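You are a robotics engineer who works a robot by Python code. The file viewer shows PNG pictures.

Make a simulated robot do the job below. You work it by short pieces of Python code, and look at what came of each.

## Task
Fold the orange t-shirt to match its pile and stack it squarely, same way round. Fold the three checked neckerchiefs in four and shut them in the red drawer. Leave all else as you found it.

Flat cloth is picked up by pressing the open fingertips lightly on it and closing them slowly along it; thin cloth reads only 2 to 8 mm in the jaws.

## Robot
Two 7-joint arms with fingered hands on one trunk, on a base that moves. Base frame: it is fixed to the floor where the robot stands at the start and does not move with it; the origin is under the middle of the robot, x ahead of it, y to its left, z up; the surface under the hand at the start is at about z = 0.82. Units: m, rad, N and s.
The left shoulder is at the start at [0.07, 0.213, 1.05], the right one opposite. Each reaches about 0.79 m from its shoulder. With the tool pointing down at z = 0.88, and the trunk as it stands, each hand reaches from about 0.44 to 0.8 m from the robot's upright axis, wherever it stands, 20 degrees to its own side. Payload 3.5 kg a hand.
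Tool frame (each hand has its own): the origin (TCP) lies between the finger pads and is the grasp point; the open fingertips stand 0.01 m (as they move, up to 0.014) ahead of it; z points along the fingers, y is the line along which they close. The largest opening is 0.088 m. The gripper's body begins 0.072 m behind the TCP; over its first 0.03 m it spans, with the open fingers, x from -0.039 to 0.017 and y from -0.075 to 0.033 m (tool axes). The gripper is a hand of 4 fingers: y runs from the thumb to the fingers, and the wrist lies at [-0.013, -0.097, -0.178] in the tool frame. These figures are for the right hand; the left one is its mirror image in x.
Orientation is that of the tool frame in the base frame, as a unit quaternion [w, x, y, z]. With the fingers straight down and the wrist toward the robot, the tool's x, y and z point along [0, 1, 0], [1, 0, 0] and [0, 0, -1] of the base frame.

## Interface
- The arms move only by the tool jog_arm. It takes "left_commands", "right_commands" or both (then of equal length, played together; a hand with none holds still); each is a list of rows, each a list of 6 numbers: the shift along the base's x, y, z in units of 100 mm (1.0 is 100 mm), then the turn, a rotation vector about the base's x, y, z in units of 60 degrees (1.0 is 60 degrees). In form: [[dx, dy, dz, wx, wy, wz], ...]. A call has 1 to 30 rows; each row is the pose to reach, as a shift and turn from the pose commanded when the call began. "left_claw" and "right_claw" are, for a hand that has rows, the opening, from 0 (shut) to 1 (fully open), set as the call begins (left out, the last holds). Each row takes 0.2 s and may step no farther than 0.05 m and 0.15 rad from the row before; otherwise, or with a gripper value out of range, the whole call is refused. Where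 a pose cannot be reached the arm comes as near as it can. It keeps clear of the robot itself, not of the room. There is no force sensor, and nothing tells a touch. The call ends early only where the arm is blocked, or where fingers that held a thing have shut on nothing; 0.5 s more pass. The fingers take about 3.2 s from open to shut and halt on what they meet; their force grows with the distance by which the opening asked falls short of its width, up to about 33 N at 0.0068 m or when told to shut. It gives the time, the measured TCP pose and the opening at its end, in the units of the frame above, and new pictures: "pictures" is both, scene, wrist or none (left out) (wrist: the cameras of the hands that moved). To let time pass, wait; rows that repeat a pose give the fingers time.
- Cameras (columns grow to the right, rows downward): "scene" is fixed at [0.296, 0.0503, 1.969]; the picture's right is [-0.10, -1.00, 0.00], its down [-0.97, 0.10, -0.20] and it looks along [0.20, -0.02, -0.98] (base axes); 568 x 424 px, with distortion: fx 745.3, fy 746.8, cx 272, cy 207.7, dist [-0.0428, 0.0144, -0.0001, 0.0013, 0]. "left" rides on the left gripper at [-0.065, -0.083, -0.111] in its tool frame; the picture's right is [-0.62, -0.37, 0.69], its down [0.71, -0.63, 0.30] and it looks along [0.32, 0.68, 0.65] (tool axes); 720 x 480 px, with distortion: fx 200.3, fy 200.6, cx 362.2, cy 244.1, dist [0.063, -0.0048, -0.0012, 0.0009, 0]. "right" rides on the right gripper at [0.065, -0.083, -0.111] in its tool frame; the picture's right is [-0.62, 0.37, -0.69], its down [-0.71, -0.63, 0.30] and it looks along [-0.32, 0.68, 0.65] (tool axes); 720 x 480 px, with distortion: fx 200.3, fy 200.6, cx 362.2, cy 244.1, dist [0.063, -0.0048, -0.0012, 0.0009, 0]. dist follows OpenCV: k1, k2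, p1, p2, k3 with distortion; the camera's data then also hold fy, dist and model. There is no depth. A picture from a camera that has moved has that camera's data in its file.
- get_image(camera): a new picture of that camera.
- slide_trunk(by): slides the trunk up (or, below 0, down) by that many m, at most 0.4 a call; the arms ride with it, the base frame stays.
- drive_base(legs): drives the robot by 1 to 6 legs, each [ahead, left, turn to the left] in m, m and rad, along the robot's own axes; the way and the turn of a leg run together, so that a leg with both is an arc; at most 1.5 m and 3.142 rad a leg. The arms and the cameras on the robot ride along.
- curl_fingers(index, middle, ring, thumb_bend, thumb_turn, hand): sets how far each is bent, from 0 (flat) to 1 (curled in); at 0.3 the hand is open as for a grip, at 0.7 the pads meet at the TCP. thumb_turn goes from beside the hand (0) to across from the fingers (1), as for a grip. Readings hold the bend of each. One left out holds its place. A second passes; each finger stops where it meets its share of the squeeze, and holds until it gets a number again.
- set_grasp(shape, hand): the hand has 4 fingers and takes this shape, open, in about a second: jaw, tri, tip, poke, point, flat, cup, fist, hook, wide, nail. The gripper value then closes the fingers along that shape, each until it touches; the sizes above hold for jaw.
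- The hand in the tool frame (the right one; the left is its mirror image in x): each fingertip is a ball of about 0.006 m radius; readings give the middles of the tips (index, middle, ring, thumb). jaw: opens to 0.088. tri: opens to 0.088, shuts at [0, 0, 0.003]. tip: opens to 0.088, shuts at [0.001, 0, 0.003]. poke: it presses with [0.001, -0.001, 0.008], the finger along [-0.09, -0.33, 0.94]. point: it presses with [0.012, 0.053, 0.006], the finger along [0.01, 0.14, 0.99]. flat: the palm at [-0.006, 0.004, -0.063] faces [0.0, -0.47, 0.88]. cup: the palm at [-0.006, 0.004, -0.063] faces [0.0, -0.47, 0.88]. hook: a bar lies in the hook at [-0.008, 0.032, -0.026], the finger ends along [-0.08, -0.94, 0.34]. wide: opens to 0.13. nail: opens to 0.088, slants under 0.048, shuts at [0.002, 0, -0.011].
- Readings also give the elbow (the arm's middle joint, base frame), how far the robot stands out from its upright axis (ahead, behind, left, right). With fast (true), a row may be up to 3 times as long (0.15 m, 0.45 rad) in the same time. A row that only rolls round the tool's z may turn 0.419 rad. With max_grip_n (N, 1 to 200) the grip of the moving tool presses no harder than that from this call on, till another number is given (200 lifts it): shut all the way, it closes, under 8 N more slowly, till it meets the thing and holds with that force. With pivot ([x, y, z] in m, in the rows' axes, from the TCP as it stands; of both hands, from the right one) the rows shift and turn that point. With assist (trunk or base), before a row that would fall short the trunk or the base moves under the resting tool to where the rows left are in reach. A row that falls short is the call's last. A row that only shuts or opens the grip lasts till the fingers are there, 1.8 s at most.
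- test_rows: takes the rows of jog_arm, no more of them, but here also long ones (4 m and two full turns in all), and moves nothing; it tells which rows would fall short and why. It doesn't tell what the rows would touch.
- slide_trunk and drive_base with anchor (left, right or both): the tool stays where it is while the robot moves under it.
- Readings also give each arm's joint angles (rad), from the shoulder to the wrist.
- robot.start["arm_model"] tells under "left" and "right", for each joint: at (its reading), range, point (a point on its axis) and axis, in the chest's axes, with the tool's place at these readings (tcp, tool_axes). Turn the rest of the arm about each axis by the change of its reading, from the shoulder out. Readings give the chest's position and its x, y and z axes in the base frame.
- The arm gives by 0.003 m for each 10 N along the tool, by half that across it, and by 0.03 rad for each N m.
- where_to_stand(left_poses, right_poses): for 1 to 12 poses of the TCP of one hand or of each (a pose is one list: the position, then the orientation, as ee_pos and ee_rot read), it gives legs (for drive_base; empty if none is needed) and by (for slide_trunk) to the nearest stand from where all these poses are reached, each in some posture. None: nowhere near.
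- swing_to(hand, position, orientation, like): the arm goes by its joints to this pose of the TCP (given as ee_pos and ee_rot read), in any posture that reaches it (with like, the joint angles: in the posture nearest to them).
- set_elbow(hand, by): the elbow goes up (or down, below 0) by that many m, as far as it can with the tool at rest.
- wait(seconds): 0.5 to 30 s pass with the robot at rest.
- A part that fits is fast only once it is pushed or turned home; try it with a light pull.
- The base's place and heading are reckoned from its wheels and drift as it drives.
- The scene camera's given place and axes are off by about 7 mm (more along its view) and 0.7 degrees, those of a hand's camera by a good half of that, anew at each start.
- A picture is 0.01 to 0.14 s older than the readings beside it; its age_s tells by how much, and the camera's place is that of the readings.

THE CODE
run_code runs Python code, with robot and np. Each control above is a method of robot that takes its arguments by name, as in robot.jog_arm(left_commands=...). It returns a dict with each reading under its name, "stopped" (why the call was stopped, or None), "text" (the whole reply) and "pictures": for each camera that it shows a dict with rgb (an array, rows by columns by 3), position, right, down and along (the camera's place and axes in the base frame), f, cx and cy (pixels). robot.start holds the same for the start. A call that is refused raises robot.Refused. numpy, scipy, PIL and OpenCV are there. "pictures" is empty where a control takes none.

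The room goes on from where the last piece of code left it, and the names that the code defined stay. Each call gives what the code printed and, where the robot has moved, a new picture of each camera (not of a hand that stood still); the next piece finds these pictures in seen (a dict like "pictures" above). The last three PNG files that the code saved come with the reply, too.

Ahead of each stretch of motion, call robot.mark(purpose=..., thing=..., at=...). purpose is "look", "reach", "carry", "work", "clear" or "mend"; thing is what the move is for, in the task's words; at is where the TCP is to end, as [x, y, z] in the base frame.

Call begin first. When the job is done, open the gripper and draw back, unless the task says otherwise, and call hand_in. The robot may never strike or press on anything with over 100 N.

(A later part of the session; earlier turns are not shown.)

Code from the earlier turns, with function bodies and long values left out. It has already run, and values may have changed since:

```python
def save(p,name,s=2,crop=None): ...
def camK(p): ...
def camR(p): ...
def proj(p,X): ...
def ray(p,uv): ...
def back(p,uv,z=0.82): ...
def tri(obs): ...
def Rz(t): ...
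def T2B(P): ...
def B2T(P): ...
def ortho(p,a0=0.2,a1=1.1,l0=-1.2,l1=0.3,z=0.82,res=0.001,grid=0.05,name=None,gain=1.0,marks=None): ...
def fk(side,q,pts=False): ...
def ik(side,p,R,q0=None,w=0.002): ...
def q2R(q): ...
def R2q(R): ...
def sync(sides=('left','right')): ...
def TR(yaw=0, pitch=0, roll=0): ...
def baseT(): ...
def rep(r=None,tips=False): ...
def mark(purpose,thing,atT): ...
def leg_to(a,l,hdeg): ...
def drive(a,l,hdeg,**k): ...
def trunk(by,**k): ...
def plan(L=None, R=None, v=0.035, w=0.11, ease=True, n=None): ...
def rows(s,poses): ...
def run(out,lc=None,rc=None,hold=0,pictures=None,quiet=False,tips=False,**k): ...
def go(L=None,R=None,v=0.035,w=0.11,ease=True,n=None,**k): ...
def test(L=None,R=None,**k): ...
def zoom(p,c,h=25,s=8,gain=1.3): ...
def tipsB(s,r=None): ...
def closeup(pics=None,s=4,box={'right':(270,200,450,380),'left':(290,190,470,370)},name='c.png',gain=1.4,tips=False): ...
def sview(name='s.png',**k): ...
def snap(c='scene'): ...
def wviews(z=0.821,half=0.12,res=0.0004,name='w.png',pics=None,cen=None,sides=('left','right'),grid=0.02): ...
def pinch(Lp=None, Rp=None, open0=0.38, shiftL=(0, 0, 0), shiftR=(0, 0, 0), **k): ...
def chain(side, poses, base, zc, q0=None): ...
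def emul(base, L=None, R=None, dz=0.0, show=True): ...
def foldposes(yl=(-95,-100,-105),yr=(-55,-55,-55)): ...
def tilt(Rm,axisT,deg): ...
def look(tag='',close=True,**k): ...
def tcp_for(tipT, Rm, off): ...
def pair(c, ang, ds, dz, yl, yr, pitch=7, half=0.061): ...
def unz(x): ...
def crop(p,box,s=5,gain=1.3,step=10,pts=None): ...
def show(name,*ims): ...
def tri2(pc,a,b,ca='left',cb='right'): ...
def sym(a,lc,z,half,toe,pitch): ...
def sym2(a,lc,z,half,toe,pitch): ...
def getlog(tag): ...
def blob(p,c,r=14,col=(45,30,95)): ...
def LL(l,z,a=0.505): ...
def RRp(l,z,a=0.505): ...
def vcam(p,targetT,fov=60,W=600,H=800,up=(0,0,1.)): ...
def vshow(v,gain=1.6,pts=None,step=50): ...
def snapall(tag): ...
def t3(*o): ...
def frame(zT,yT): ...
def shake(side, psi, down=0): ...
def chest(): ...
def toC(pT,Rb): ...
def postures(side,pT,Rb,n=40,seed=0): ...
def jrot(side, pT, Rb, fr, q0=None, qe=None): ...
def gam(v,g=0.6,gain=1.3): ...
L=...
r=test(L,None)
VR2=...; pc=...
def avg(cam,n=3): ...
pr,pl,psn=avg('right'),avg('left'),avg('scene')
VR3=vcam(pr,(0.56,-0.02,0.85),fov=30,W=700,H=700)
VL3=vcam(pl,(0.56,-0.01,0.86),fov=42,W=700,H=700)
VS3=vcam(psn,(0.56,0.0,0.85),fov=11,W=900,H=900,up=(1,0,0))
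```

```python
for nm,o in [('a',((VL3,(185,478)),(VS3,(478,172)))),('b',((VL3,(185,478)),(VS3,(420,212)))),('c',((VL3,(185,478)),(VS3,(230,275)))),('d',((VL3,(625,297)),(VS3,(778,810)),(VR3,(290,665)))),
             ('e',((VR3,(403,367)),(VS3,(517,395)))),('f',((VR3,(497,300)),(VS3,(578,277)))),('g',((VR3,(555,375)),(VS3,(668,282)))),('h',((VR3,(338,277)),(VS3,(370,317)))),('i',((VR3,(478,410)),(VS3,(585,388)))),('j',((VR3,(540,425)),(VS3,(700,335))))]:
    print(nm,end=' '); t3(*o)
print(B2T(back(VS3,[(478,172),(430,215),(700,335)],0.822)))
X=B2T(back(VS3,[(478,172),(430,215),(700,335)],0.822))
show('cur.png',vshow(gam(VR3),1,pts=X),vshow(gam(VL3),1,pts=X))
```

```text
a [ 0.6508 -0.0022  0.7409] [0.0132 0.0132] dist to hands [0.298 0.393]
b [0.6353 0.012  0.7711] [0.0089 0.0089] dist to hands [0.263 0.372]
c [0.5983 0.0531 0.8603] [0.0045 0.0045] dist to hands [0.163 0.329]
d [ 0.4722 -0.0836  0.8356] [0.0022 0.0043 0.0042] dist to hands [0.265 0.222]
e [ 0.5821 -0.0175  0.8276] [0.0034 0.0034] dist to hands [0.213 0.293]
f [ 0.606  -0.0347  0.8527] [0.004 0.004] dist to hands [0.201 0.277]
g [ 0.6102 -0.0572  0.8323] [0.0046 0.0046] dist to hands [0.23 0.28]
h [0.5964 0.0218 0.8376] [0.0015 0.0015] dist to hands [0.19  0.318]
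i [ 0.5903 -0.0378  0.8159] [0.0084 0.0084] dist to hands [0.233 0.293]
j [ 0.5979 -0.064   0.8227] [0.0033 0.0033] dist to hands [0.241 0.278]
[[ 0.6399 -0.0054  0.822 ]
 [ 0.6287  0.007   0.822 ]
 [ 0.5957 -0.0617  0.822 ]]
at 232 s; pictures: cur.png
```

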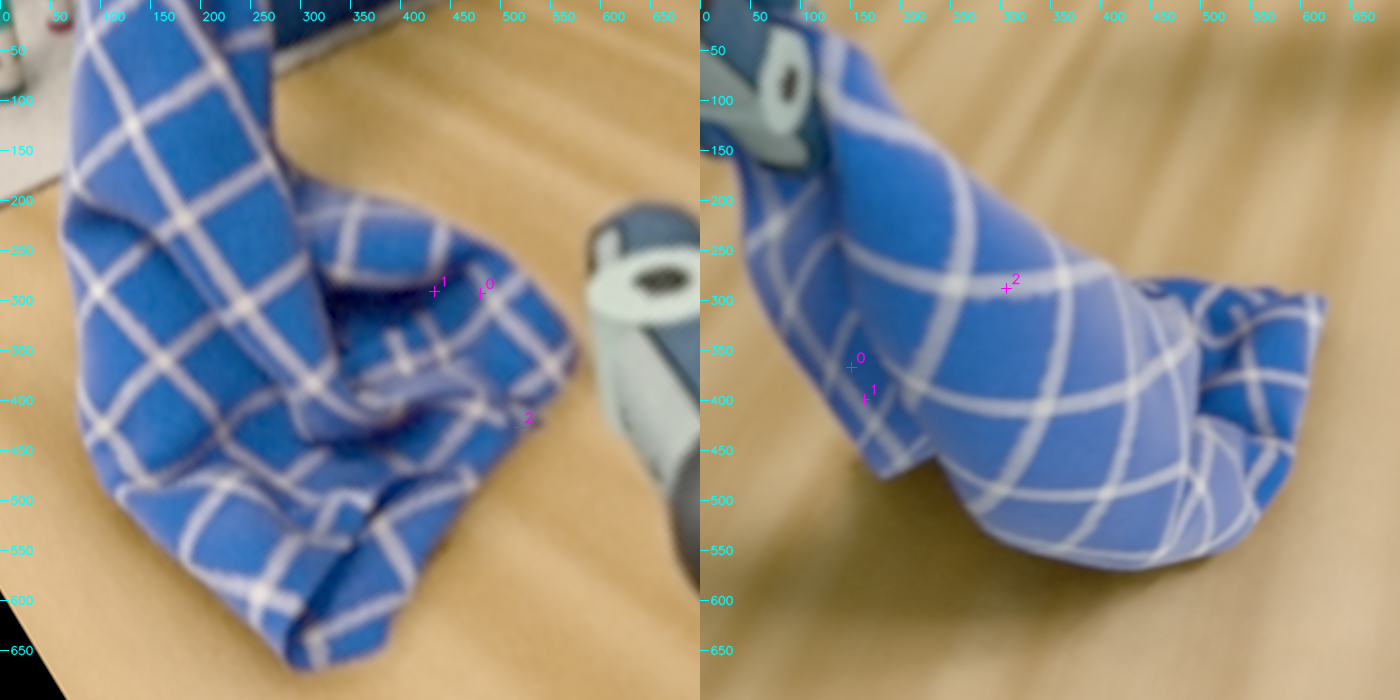

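```python
Re=TR(65,7); pe=(0.640,-0.010,0.865)
Rm=jrot('right',pe,Re,[0.33,0.66])
R=[((0.56,-0.185,1.0),Rm[0]),((0.635,-0.11,0.945),Rm[1]),(pe,Re)]
r=test(None,R)
if 'every row' in r['text']:
    mark('reach','blue neckerchief corner',pe)
    go(None,R,v=0.03,rc=0.38,hold=1,tips=True)
    pr,pl,psn=avg('right',2),avg('left',1),avg('scene',2)
    tp=B2T(tipsB('right'))
    VR3=vcam(pr,(0.63,-0.01,0.84),fov=50,W=700,H=700); VS3=vcam(psn,(0.62,-0.01,0.84),fov=7,W=700,H=700,up=(1,0,0))
    show('cur.png',vshow(gam(VR3),1,pts=tp),vshow(gam(VS3,0.8),1,pts=tp))
```

```text
right qe [ 1.44 -0.13  0.79  0.6   0.09 -0.49 -1.31]
22 rows: every row is in reach
right fingertips at the last pose, as now bent (base frame): [[0.583, 0.272, 0.865], [0.597, 0.272, 0.865], [0.611, 0.271, 0.868], [0.588, 0.23, 0.86]]
t=237.8 stopped=None base [ 0.0124 -0.101  -0.1542] chest z 1.2221
  left [0.5801 0.0726 1.0198] err [ 0.0001  0.0026 -0.0002] rerr [ 0.001 -0.    -0.   ] w 0.0 q [1.737, 0.768, 1.244, 1.264, 0.658, -0.836, -2.028]
     bend [0.65, 0.72, 0.72, 0.32, 1.0] tipsT [[0.5794, 0.0649, 1.0173], [0.5893, 0.0748, 1.0157], [0.6023, 0.0775, 1.0162], [0.5773, 0.0721, 1.0167]]
  right [ 0.6392 -0.0079  0.8648] err [-0.0008  0.0021 -0.0002] rerr [ 0.001 -0.003 -0.002] w 0.0338 q [1.506, -0.169, 0.494, 0.66, -0.183, -0.435, -0.995]
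     bend [0.55, 0.55, 0.55, 0.55, 1.0] tipsT [[0.6456, 0.0149, 0.865], [0.6576, 0.0096, 0.8651], [0.6689, 0.0035, 0.8679], [0.6302, -0.0278, 0.8604]]
at 238 s; pictures: scene, right, cur.png
```

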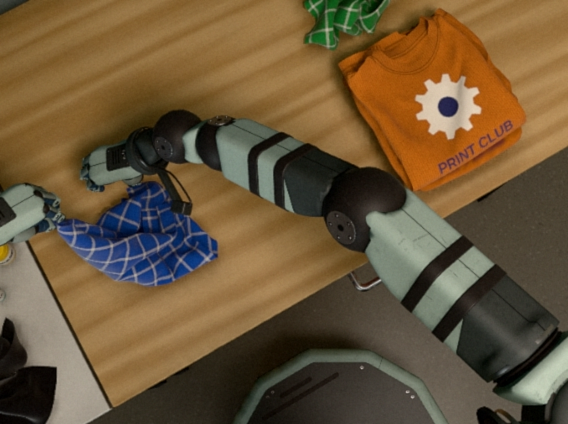

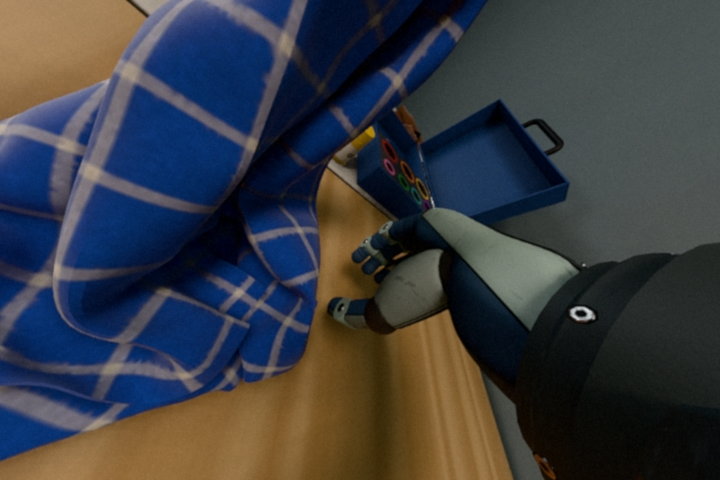

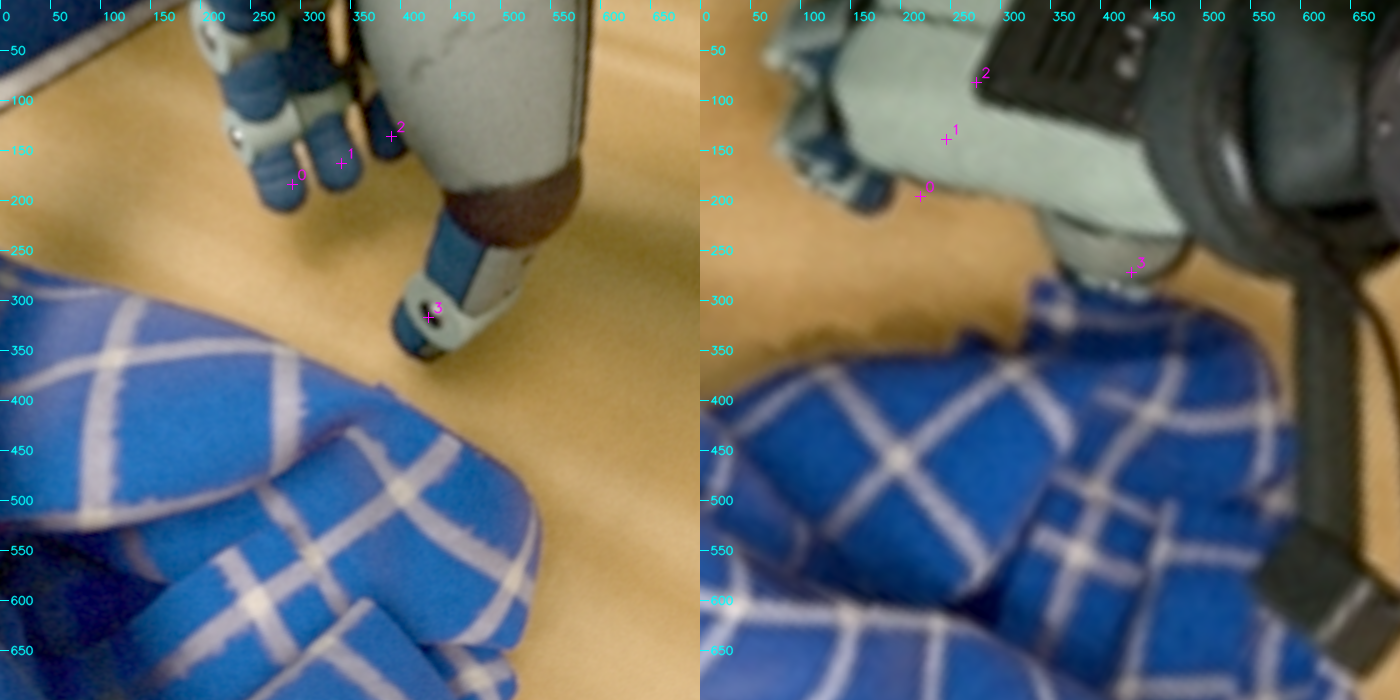

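```python
print(B2T(back(VR3,[(380,385)],0.822)),B2T(back(VR3,[(380,385)],0.826)))
VS3c=dict(VS3); VS3c['cx']=VS3['cx']-46
print(B2T(back(VS3c,[(333,280),(500,298),(330,345),(270,332)],0.822)))
for nm,o in [('tip',((VR3,(380,385)),(VS3c,(333,280)))),('E1',((VR3,(255,603)),(VS3c,(380,552)))),('f',((VR3,(403,490)),(VS3c,(452,413)))),('g',((VR3,(513,582)),(VS3c,(570,413)))),('h',((VR3,(280,347)),(VS3c,(312,370))))]:
    print(nm,end=' '); t3(*o)
```

```text
[[ 0.6375 -0.0139  0.822 ]] [[ 0.6347 -0.0154  0.826 ]]
[[ 0.6404 -0.0151  0.822 ]
 [ 0.6359 -0.0501  0.822 ]
 [ 0.6262 -0.0144  0.822 ]
 [ 0.6293 -0.0019  0.822 ]]
tip [ 0.6403 -0.0139  0.8195] [0.0014 0.0014] dist to hands [0.226 0.046]
E1 [ 0.5762 -0.0252  0.8349] [0.0019 0.0019] dist to hands [0.209 0.072]
f [ 0.6037 -0.0396  0.8452] [0.0013 0.0013] dist to hands [0.209 0.051]
g [ 0.6124 -0.063   0.8151] [0.0013 0.0013] dist to hands [0.248 0.079]
h [ 0.6067 -0.0121  0.8661] [0.0018 0.0018] dist to hands [0.177 0.033]
at 238 s; pictures: none, as the robot has not moved
```

```python
mark('reach','blue neckerchief corner',(0.638,-0.018,0.832))
go(None,[((0.6385,-0.018,0.845),TR(62,2)),((0.638,-0.019,0.8305),TR(62,1))],v=0.012,hold=1,tips=True)
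pr=avg('right',1); tp=B2T(tipsB('right'))
VR3=vcam(pr,(0.63,-0.01,0.84),fov=50,W=700,H=700)
show('cur.png',vshow(gam(VR3),1,pts=tp))
```

```text
t=239.2 stopped=None base [ 0.0124 -0.101  -0.1542] chest z 1.2221
  left [0.5797 0.0726 1.0201] err [-0.0003  0.0026  0.0001] rerr [ 0.001 -0.    -0.   ] w 0.0 q [1.735, 0.764, 1.243, 1.258, 0.656, -0.84, -2.028]
     bend [0.65, 0.72, 0.72, 0.32, 1.0] tipsT [[0.579, 0.0649, 1.0176], [0.5888, 0.0748, 1.016], [0.6018, 0.0775, 1.0165], [0.5769, 0.0721, 1.017]]
  right [ 0.6384 -0.0166  0.8338] err [0.0004 0.0024 0.0033] rerr [-0.002 -0.001 -0.003] w 0.0344 q [1.379, -0.251, 0.449, 0.422, -0.077, -0.552, -0.97]
     bend [0.55, 0.55, 0.55, 0.54, 1.0] tipsT [[0.6459, 0.0057, 0.8315], [0.6576, -0.0002, 0.8315], [0.6687, -0.0066, 0.8344], [0.6281, -0.0362, 0.8317]]
at 239 s; pictures: scene, right, cur.png
```

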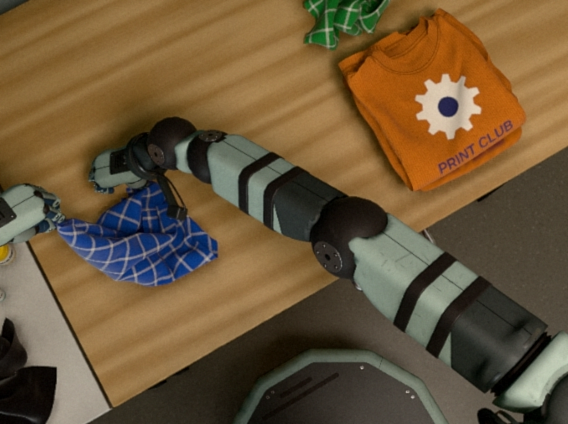

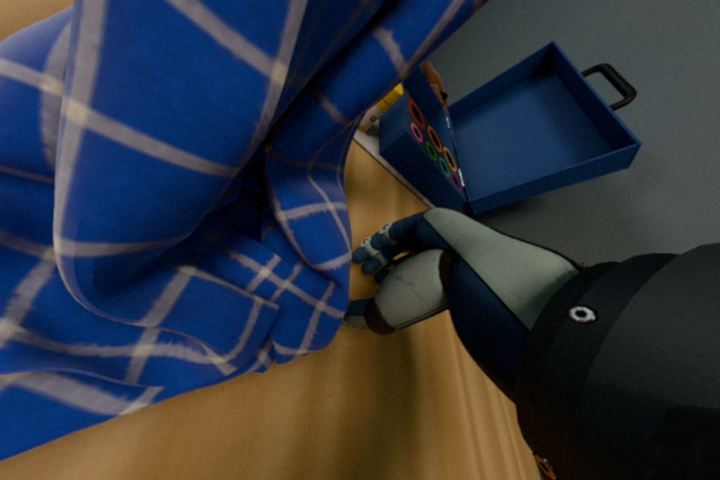

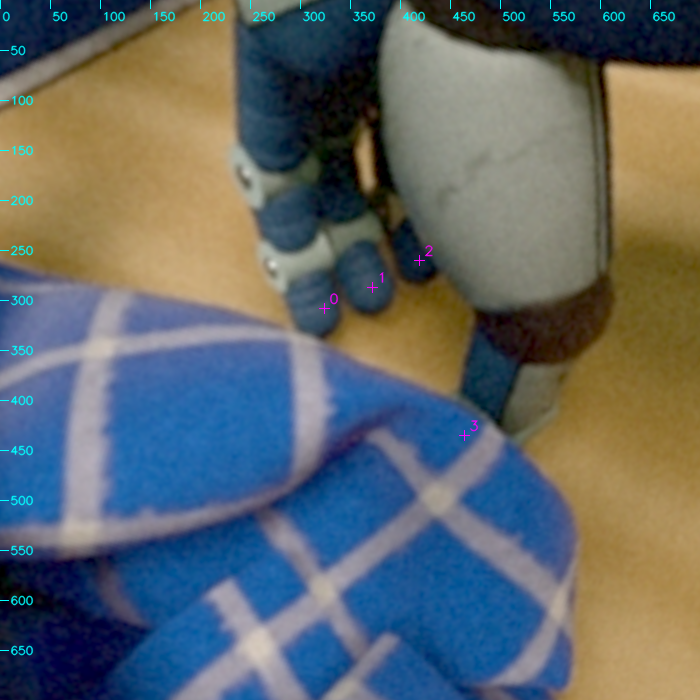

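```python
pinch(None,True,0.38,shiftR=(-0.004,-0.007,-0.002),max_grip_n=12,tips=True)
mark('work','blue neckerchief',(0.645,-0.05,0.90))
go([((0.575,0.06,1.025),None)],[((0.645,-0.045,0.895),TR(58,8))],v=0.02,hold=1,tips=True)
pr,pl,psn=avg('right',1),avg('left',1),avg('scene',1)
VR3=vcam(pr,(0.63,-0.03,0.88),fov=70,W=700,H=700); VL3=vcam(pl,(0.61,-0.03,0.89),fov=50,W=700,H=700)
show('cur.png',vshow(gam(VR3),1),vshow(gam(VL3),1))
```

```text
t=241.1 stopped=None base [ 0.0124 -0.101  -0.1542] chest z 1.2221
  left [0.5792 0.0723 1.0205] err [-0.0008  0.0023  0.0005] rerr [ 0.001 -0.    -0.   ] w 0.0 q [1.735, 0.763, 1.243, 1.255, 0.656, -0.841, -2.03]
     bend [0.65, 0.72, 0.72, 0.32, 1.0] tipsT [[0.5785, 0.0646, 1.018], [0.5884, 0.0745, 1.0164], [0.6014, 0.0772, 1.0169], [0.5764, 0.0719, 1.0174]]
  right [ 0.634  -0.0245  0.8349] err [-0.      0.0015  0.0064] rerr [-0.002 -0.005 -0.001] w 0.0 q [1.436, -0.215, 0.445, 0.552, -0.094, -0.487, -0.967]
     bend [0.7, 0.71, 0.72, 0.67, 1.0] tipsT [[0.631, -0.0199, 0.8303], [0.6422, -0.0287, 0.831], [0.654, -0.0356, 0.8343], [0.6281, -0.0351, 0.8317]]
t=243.8 stopped=None base [ 0.0124 -0.101  -0.1542] chest z 1.222
  left [0.5749 0.0609 1.0254] err [-0.0001  0.0009  0.0004] rerr [ 0.001 -0.    -0.   ] w 0.0 q [1.744, 0.777, 1.262, 1.316, 0.656, -0.799, -1.995]
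     bend [0.65, 0.72, 0.72, 0.32, 1.0] tipsT [[0.5742, 0.0532, 1.0229], [0.584, 0.0631, 1.0213], [0.597, 0.0658, 1.0218], [0.572, 0.0605, 1.0223]]
  right [ 0.6444 -0.043   0.8948] err [-0.0006  0.002  -0.0002] rerr [-0.003 -0.003  0.   ] w 0.0 q [1.686, -0.059, 0.487, 0.965, -0.171, -0.258, -0.93]
     bend [0.71, 0.71, 0.71, 0.67, 1.0] tipsT [[0.6402, -0.0412, 0.8926], [0.6545, -0.0461, 0.8917], [0.6657, -0.0533, 0.895], [0.6428, -0.0492, 0.8934]]
at 244 s; pictures: scene, right, left, cur.png
```

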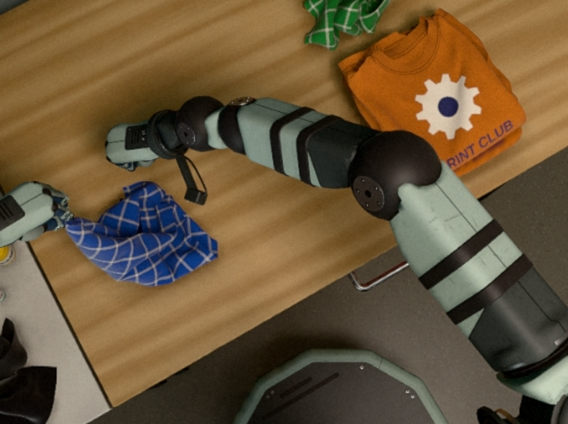

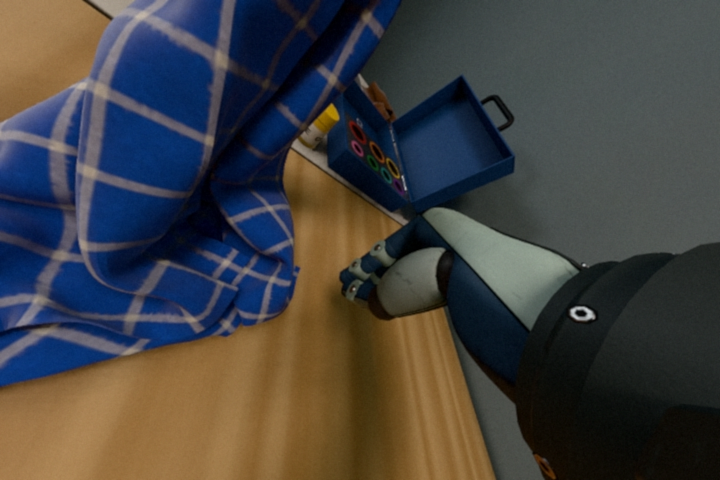

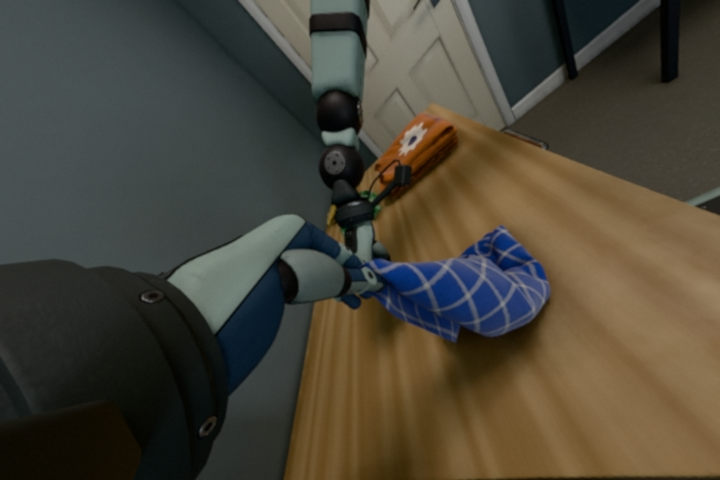

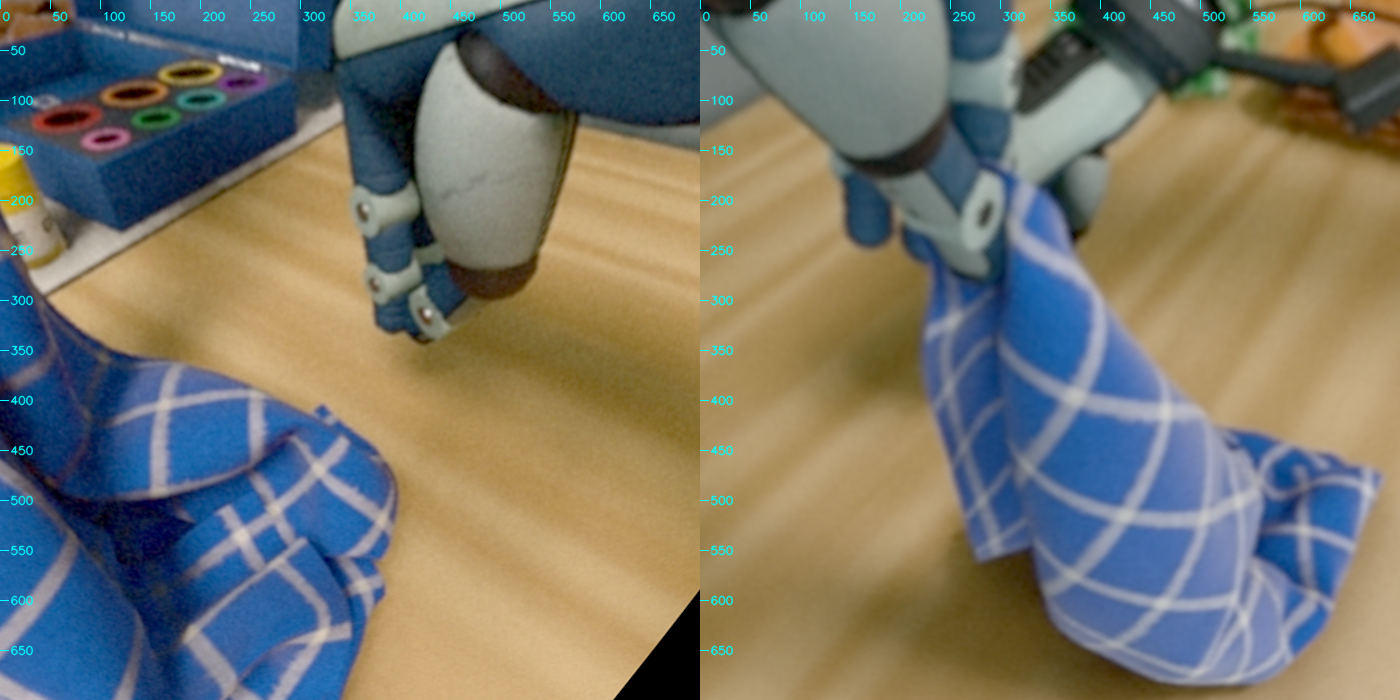

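```python
mark('mend','blue neckerchief (missed corner)',(0.57,0.05,1.075))
go([((0.57,0.05,1.075),None)],[((0.655,-0.075,0.91),TR(58,12))],v=0.015,rc=0.38,hold=1,tips=False)
pr,pl,psn=avg('right',1),avg('left',1),avg('scene',2)
VR3=vcam(pr,(0.58,0.0,0.88),fov=75,W=700,H=700); VL3=vcam(pl,(0.59,0.0,0.89),fov=50,W=700,H=700); VS3=vcam(psn,(0.56,0.0,0.85),fov=11,W=900,H=900,up=(1,0,0))
show('cur.png',vshow(gam(VR3),1),vshow(gam(VL3),1)); show('cur2.png',vshow(gam(VS3,0.8),1))
```

```text
t=245.4 stopped=None base [ 0.0124 -0.101  -0.1542] chest z 1.2222
  left [0.5697 0.0513 1.0758] err [-0.0003  0.0013  0.0008] rerr [0.001 0.    0.002] w 0.0 q [1.848, 0.782, 1.281, 1.367, 0.709, -0.812, -1.922]
  right [ 0.6544 -0.0733  0.9104] err [-0.0006  0.0017  0.0004] rerr [-0.005  0.001  0.002] w 0.0325 q [1.703, 0.058, 0.527, 1.028, -0.22, -0.253, -1.014]
at 246 s; pictures: scene, right, left, cur.png, cur2.png
```

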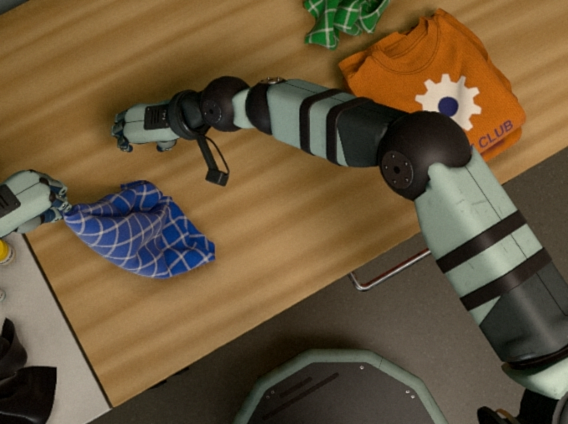

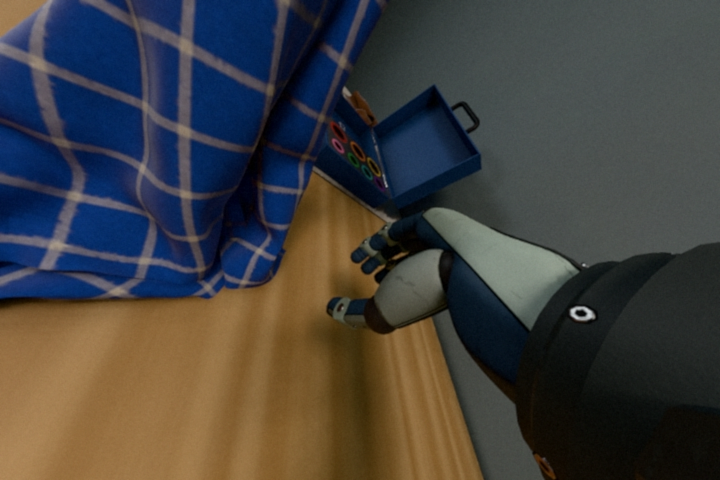

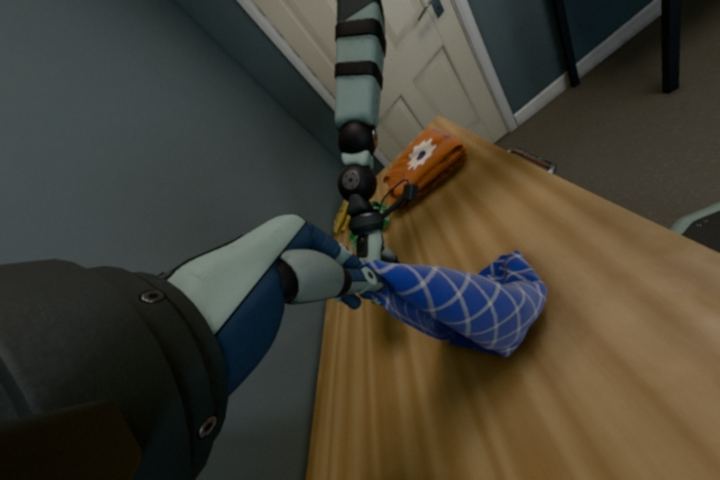

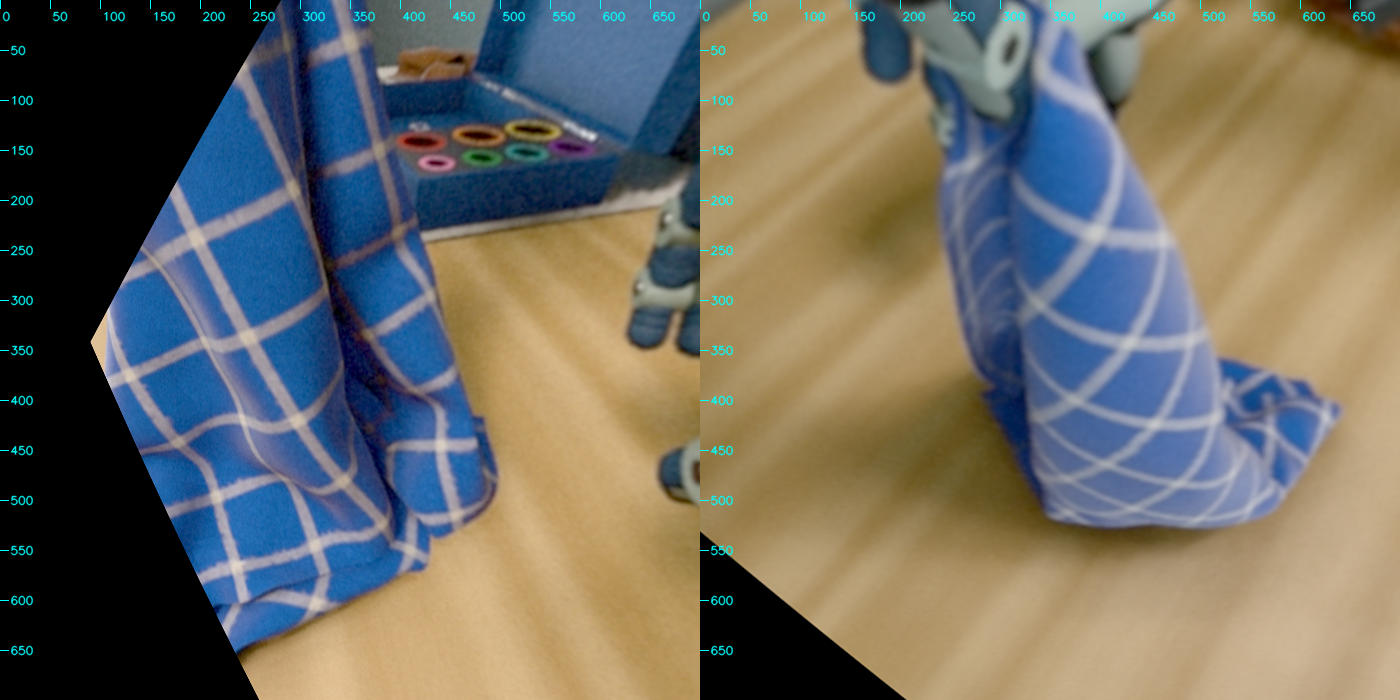

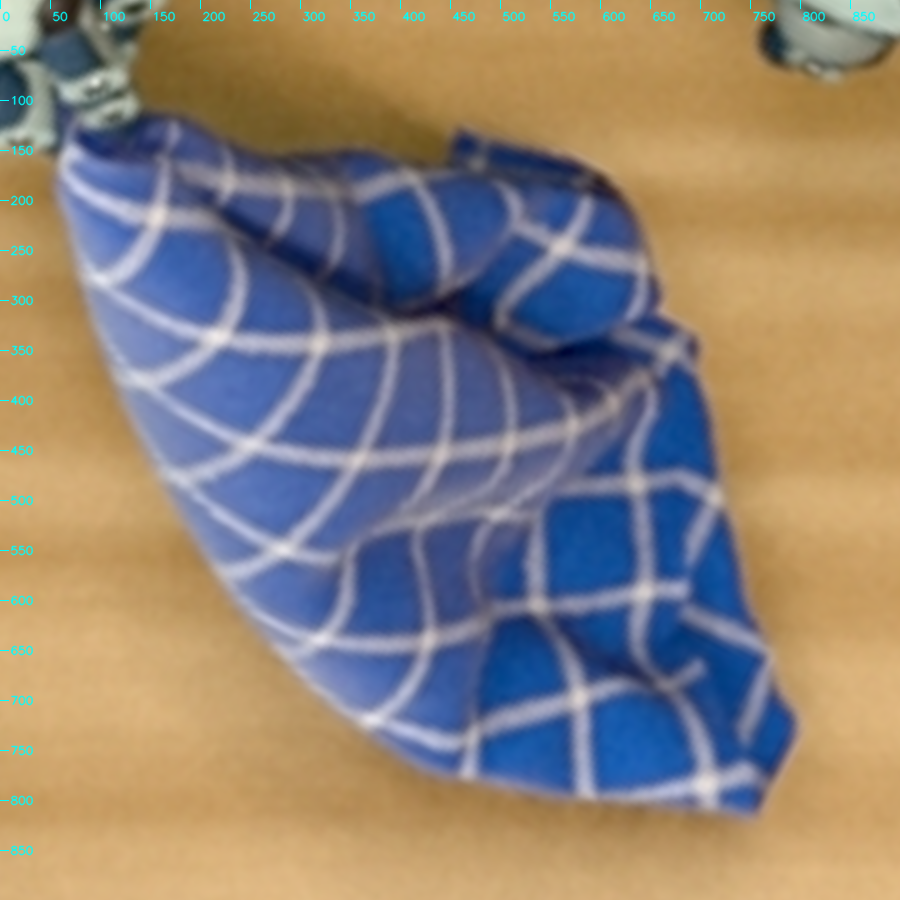

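```python
def scorr(v,d=(0.0,0.009,0.0)):
    v=dict(v); v['position']=v['position']-T2B(np.array(d)); return v
VS3c=scorr(VS3)
A=t3((VR3,(485,418)),(VS3c,(458,130)))
pts=np.array([A]+[t3((VR3,a),(VS3c,b)) for a,b in [((443,445),(562,248)),((450,520),(642,265)),((440,400),(515,218)),((432,298),(412,182)),((405,230),(335,198)),((380,150),(285,192)),((410,548),(672,353))]])
VL4=vcam(pl,(0.60,0.0,0.86),fov=28,W=700,H=700); VR4=vcam(pr,(0.61,-0.02,0.86),fov=40,W=700,H=700)
show('cur.png',vshow(gam(VR4,0.55,1.6),1,pts=pts),vshow(gam(VL4,0.5,1.8),1,pts=pts))
```

```text
[ 0.6493 -0.0087  0.8237] [0.0016 0.0016] dist to hands [0.271 0.108]
[ 0.6085 -0.0369  0.8552] [0.0013 0.0013] dist to hands [0.241 0.081]
[ 0.6085 -0.0558  0.8312] [0.0032 0.0032] dist to hands [0.27  0.093]
[ 0.6114 -0.0256  0.8688] [0.0023 0.0023] dist to hands [0.225 0.077]
[ 0.6125 -0.0029  0.9012] [0.0012 0.0012] dist to hands [0.188 0.082]
[0.6043 0.0132 0.9218] [0.0004 0.0004] dist to hands [0.162 0.101]
[0.5974 0.0225 0.948 ] [0.0003 0.0003] dist to hands [0.134 0.118]
[ 0.5856 -0.0638  0.8378] [0.0014 0.0014] dist to hands [0.265 0.1  ]
at 246 s; pictures: cur.png
```

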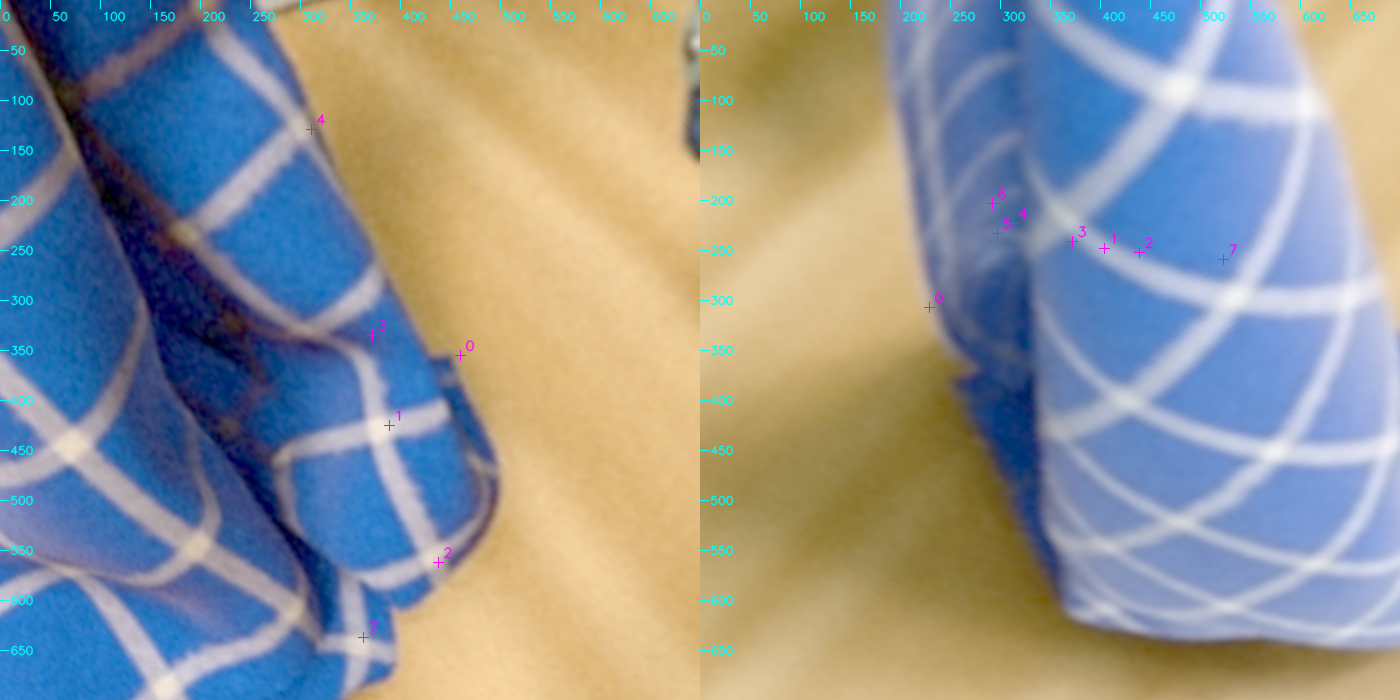

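```python
Re=shake('right',75,12); pe=(0.50,-0.20,1.0)
Rm=jrot('right',pe,Re,[0.33,0.66])
R=[((0.62,-0.14,0.945),Rm[0]),((0.56,-0.19,0.98),Rm[1]),(pe,Re)]
L=[((0.56,0.02,1.14),TR(-70,17,-5)),((0.545,-0.02,1.195),TR(-60,20,-8)),((0.53,-0.05,1.225),TR(-50,22,-10))]
r=test(L,R)
if 'every row' in r['text']:
    mark('mend','blue neckerchief (missed corner)',pe)
    go(L,R,v=0.03,rc=0.38,hold=3,tips=True)
    pr,pl,psn=avg('right',2),avg('left',1),avg('scene',2)
    VR3=vcam(pr,(0.52,-0.07,1.0),fov=55,W=700,H=700); VS3=scorr(vcam(psn,(0.51,-0.06,1.0),fov=12,W=700,H=700,up=(1,0,0)))
    show('cur.png',vshow(gam(VR3),1),vshow(gam(VS3,0.8),1,pts=B2T(tipsB('right'))))
```

```text
right qe [ 1.52  0.99  0.67  2.1  -0.82  0.31 -0.54]
19 rows: every row is in reach
left fingertips at the last pose, as now bent (base frame): [[0.511, 0.165, 1.225], [0.509, 0.177, 1.222], [0.515, 0.189, 1.22], [0.503, 0.167, 1.223]]
right fingertips at the last pose, as now bent (base frame): [[0.558, 0.029, 1.004], [0.559, 0.026, 0.99], [0.56, 0.019, 0.978], [0.513, 0.019, 1.0]]
t=251.0 stopped=None base [ 0.0124 -0.101  -0.1542] chest z 1.2218
  left [ 0.53   -0.0482  1.2259] err [-0.      0.0018  0.0009] rerr [-0.003  0.002 -0.005] w 0.0 q [1.965, 0.838, 1.658, 1.834, 0.785, -0.244, -1.115]
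     bend [0.65, 0.73, 0.72, 0.32, 1.0] tipsT [[0.5331, -0.055, 1.2252], [0.5363, -0.0428, 1.2216], [0.5477, -0.0347, 1.2204], [0.5277, -0.0504, 1.2231]]
  right [ 0.4995 -0.1979  0.9999] err [-0.0005  0.0021 -0.0001] rerr [-0.004  0.003 -0.   ] w 0.0325 q [1.52, 0.988, 0.686, 2.11, -0.808, 0.325, -0.552]
     bend [0.55, 0.55, 0.55, 0.55, 1.0] tipsT [[0.522, -0.1989, 1.0031], [0.5225, -0.2018, 0.9906], [0.5207, -0.2077, 0.9773], [0.4777, -0.1902, 0.9991]]
at 253 s; pictures: scene, right, left, cur.png
```

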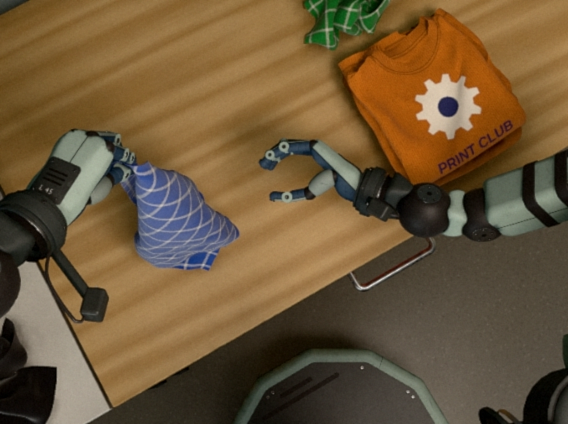

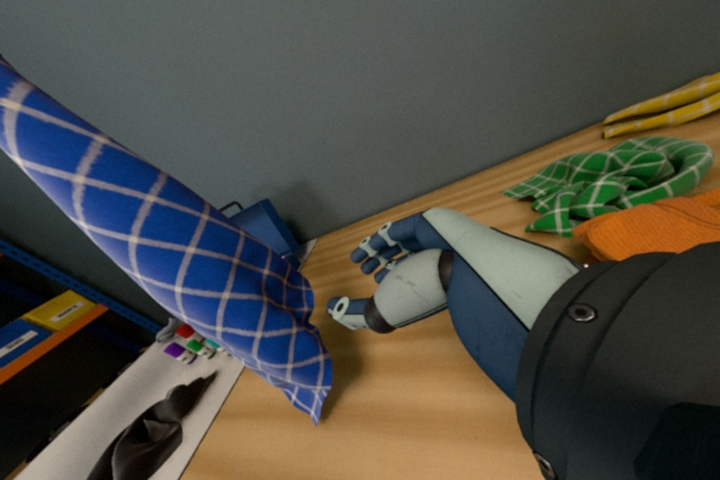

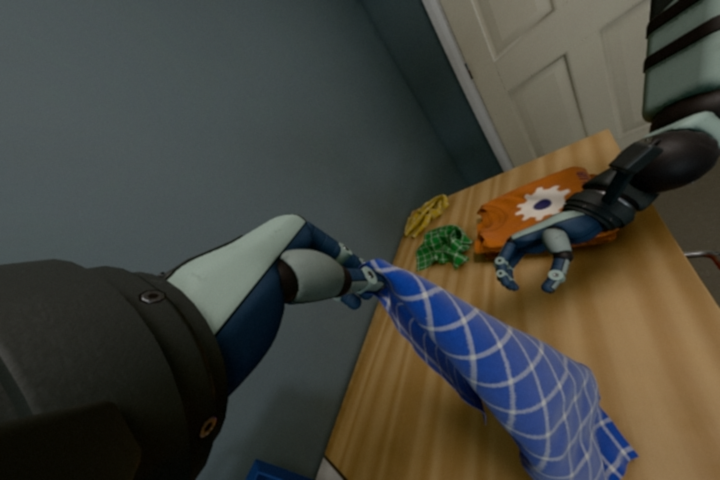

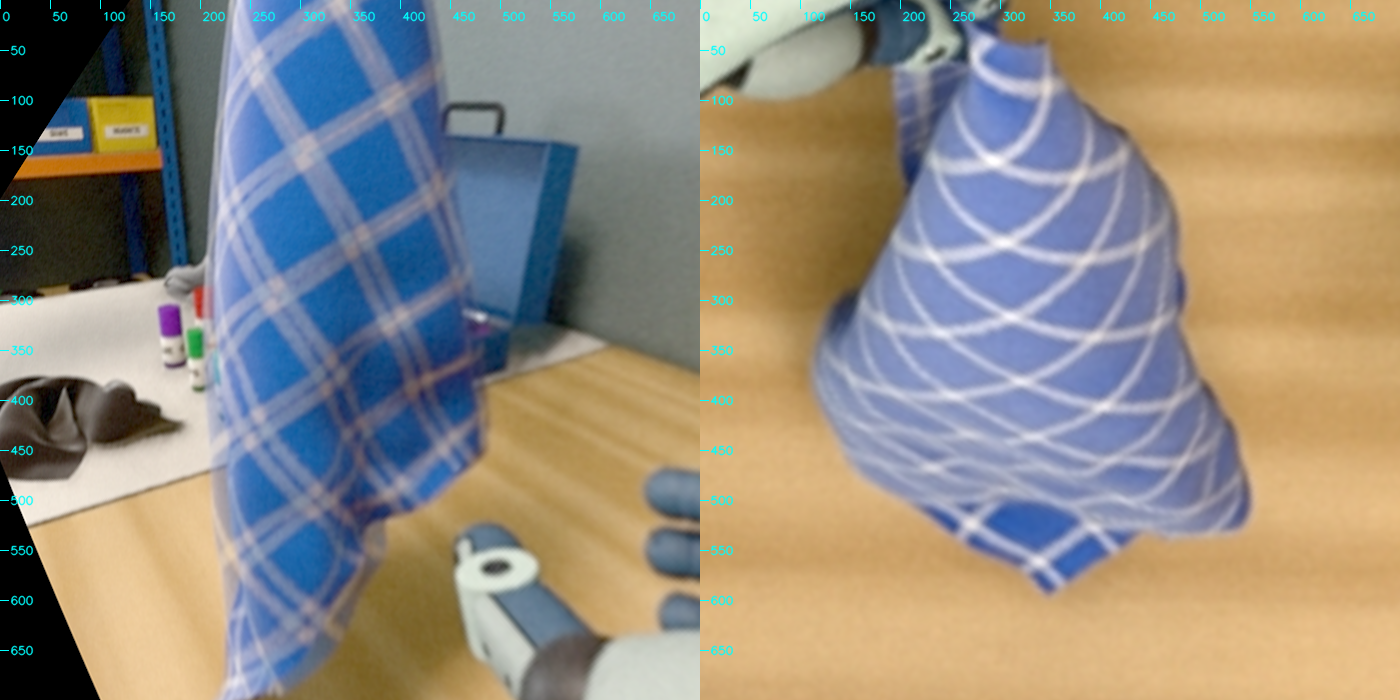

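```python
import time; time.sleep(2)
pr,pl,psn=avg('right',1),avg('left',2),avg('scene',2)
VR3=vcam(pr,(0.52,-0.07,1.0),fov=55,W=700,H=700); VS3=scorr(vcam(psn,(0.51,-0.06,1.0),fov=12,W=700,H=700,up=(1,0,0))); VL3=vcam(pl,(0.52,-0.06,1.03),fov=50,W=700,H=700)
show('cur.png',vshow(gam(VR3),1),vshow(gam(VS3,0.8),1)); show('cur2.png',vshow(gam(VL3),1)); print(B2T(pl['position']))
```

```text
[0.4172 0.0171 1.3052]
at 253 s; pictures: cur.png, cur2.png
```

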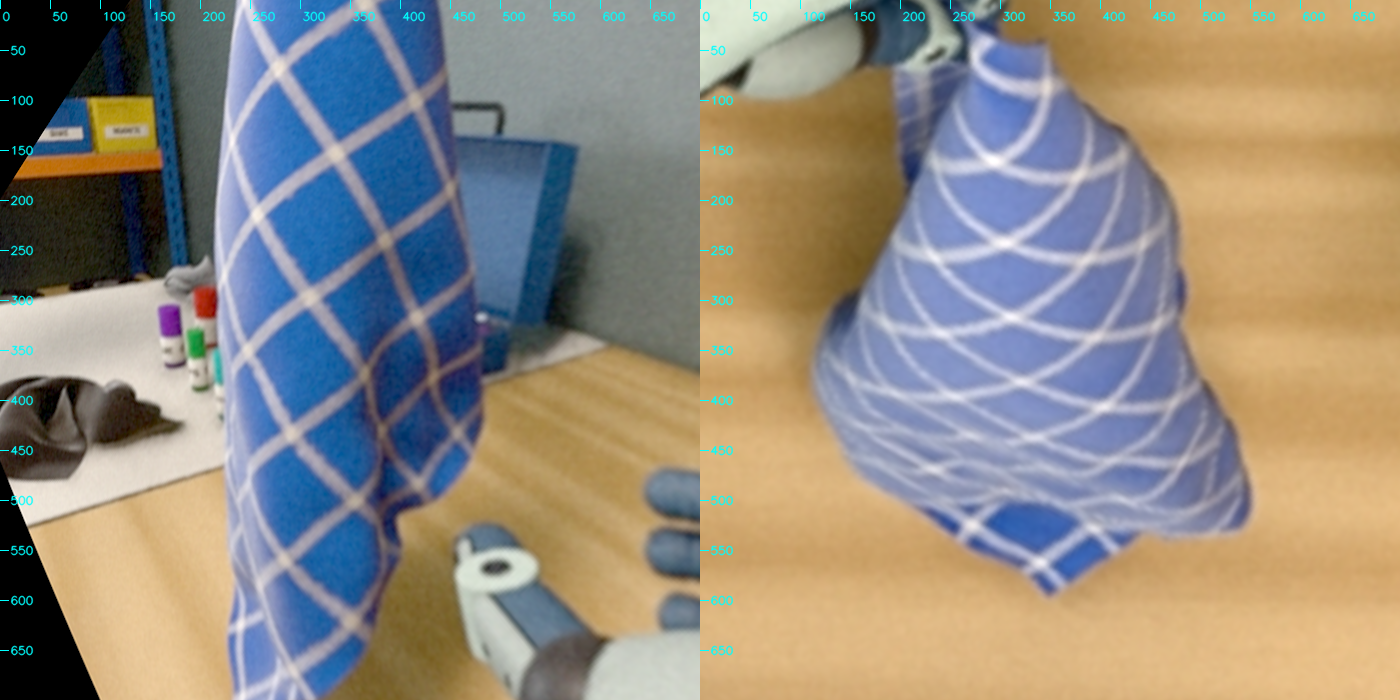

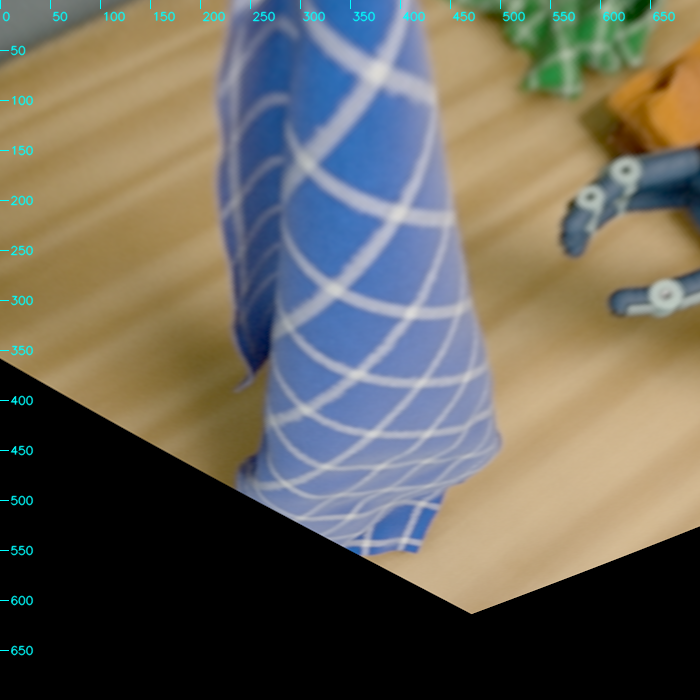

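```python
L=[((0.53,-0.04,1.225),TR(-5,12,-5)),((0.53,-0.035,1.225),TR(50,0,0)),((0.53,-0.035,1.225),TR(105,-10,0))]
r=test(L,None)
print(chain('left',L,baseT(),1.222))
```

```text
31 rows: left hand would fall short: row 20, 21, 22, 23, 24, 25, 26, 27, 28, 29, 30 (row 20: the arm would meet the robot's body; short by 0.0 m and 0.105 rad; another posture of the arm reaches the last pose; with assist the robot looks for a place from which the rows are in reach)
left fingertips at the last pose, as now bent (base frame): [[0.496, 0.188, 1.22], [0.493, 0.176, 1.224], [0.481, 0.168, 1.225], [0.502, 0.184, 1.223]]
(np.float64(0.0004103717485958103), np.float64(0.02000000000000024), array([[ 2.2662,  0.4853,  1.5016,  1.8627,  1.3423,  0.1423, -0.2205],
       [ 2.5588, -0.2484,  0.7862,  1.2304,  1.4461, -0.6746,  0.3387],
       [ 2.4859, -0.3814, -0.0324,  0.9634, -0.6297, -1.7417,  2.6468]]))
at 253 s; pictures: scene
```

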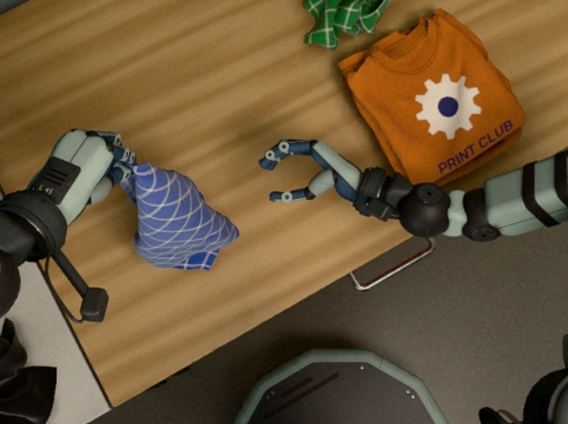

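```python
Re=shake('right',80,28); pe=(0.526,-0.056,1.192)
R=[((0.51,-0.17,1.10),shake('right',77,18)),((0.518,-0.11,1.19),shake('right',80,26)),((0.521,-0.09,1.20),Re)]
r=test(None,R+[(pe,Re)])
print(chain('right',R+[(pe,Re)],baseT(),1.222))
VL4=vcam(pl,(0.526,-0.056,1.195),fov=40,W=700,H=700); VS4=scorr(vcam(psn,(0.526,-0.056,1.195),fov=6,W=700,H=700,up=(1,0,0)))
pts=np.vstack([B2T(tipsB('left')),[pe]])
show('cur.png',vshow(gam(VL4),1,pts=pts),vshow(gam(VS4,0.8),1,pts=pts))
```

```text
10 rows: every row is in reach
right fingertips at the last pose, as now bent (base frame): [[0.522, 0.174, 1.195], [0.525, 0.168, 1.182], [0.527, 0.158, 1.172], [0.48, 0.159, 1.191]]
(np.float64(4.778708162131095e-05), np.float64(0.27436231258587673), array([[ 1.9535,  0.9837,  0.7558,  2.2389, -0.2975,  0.474 , -0.2032],
       [ 2.3128,  0.73  ,  0.8993,  2.1843,  0.1993,  0.4139,  0.3285],
       [ 2.3451,  0.6372,  0.9352,  2.1419,  0.2731,  0.397 ,  0.4231],
       [ 2.2999,  0.514 ,  0.9679,  2.0858,  0.284 ,  0.45  ,  0.484 ]]))
at 253 s; pictures: scene, cur.png
```

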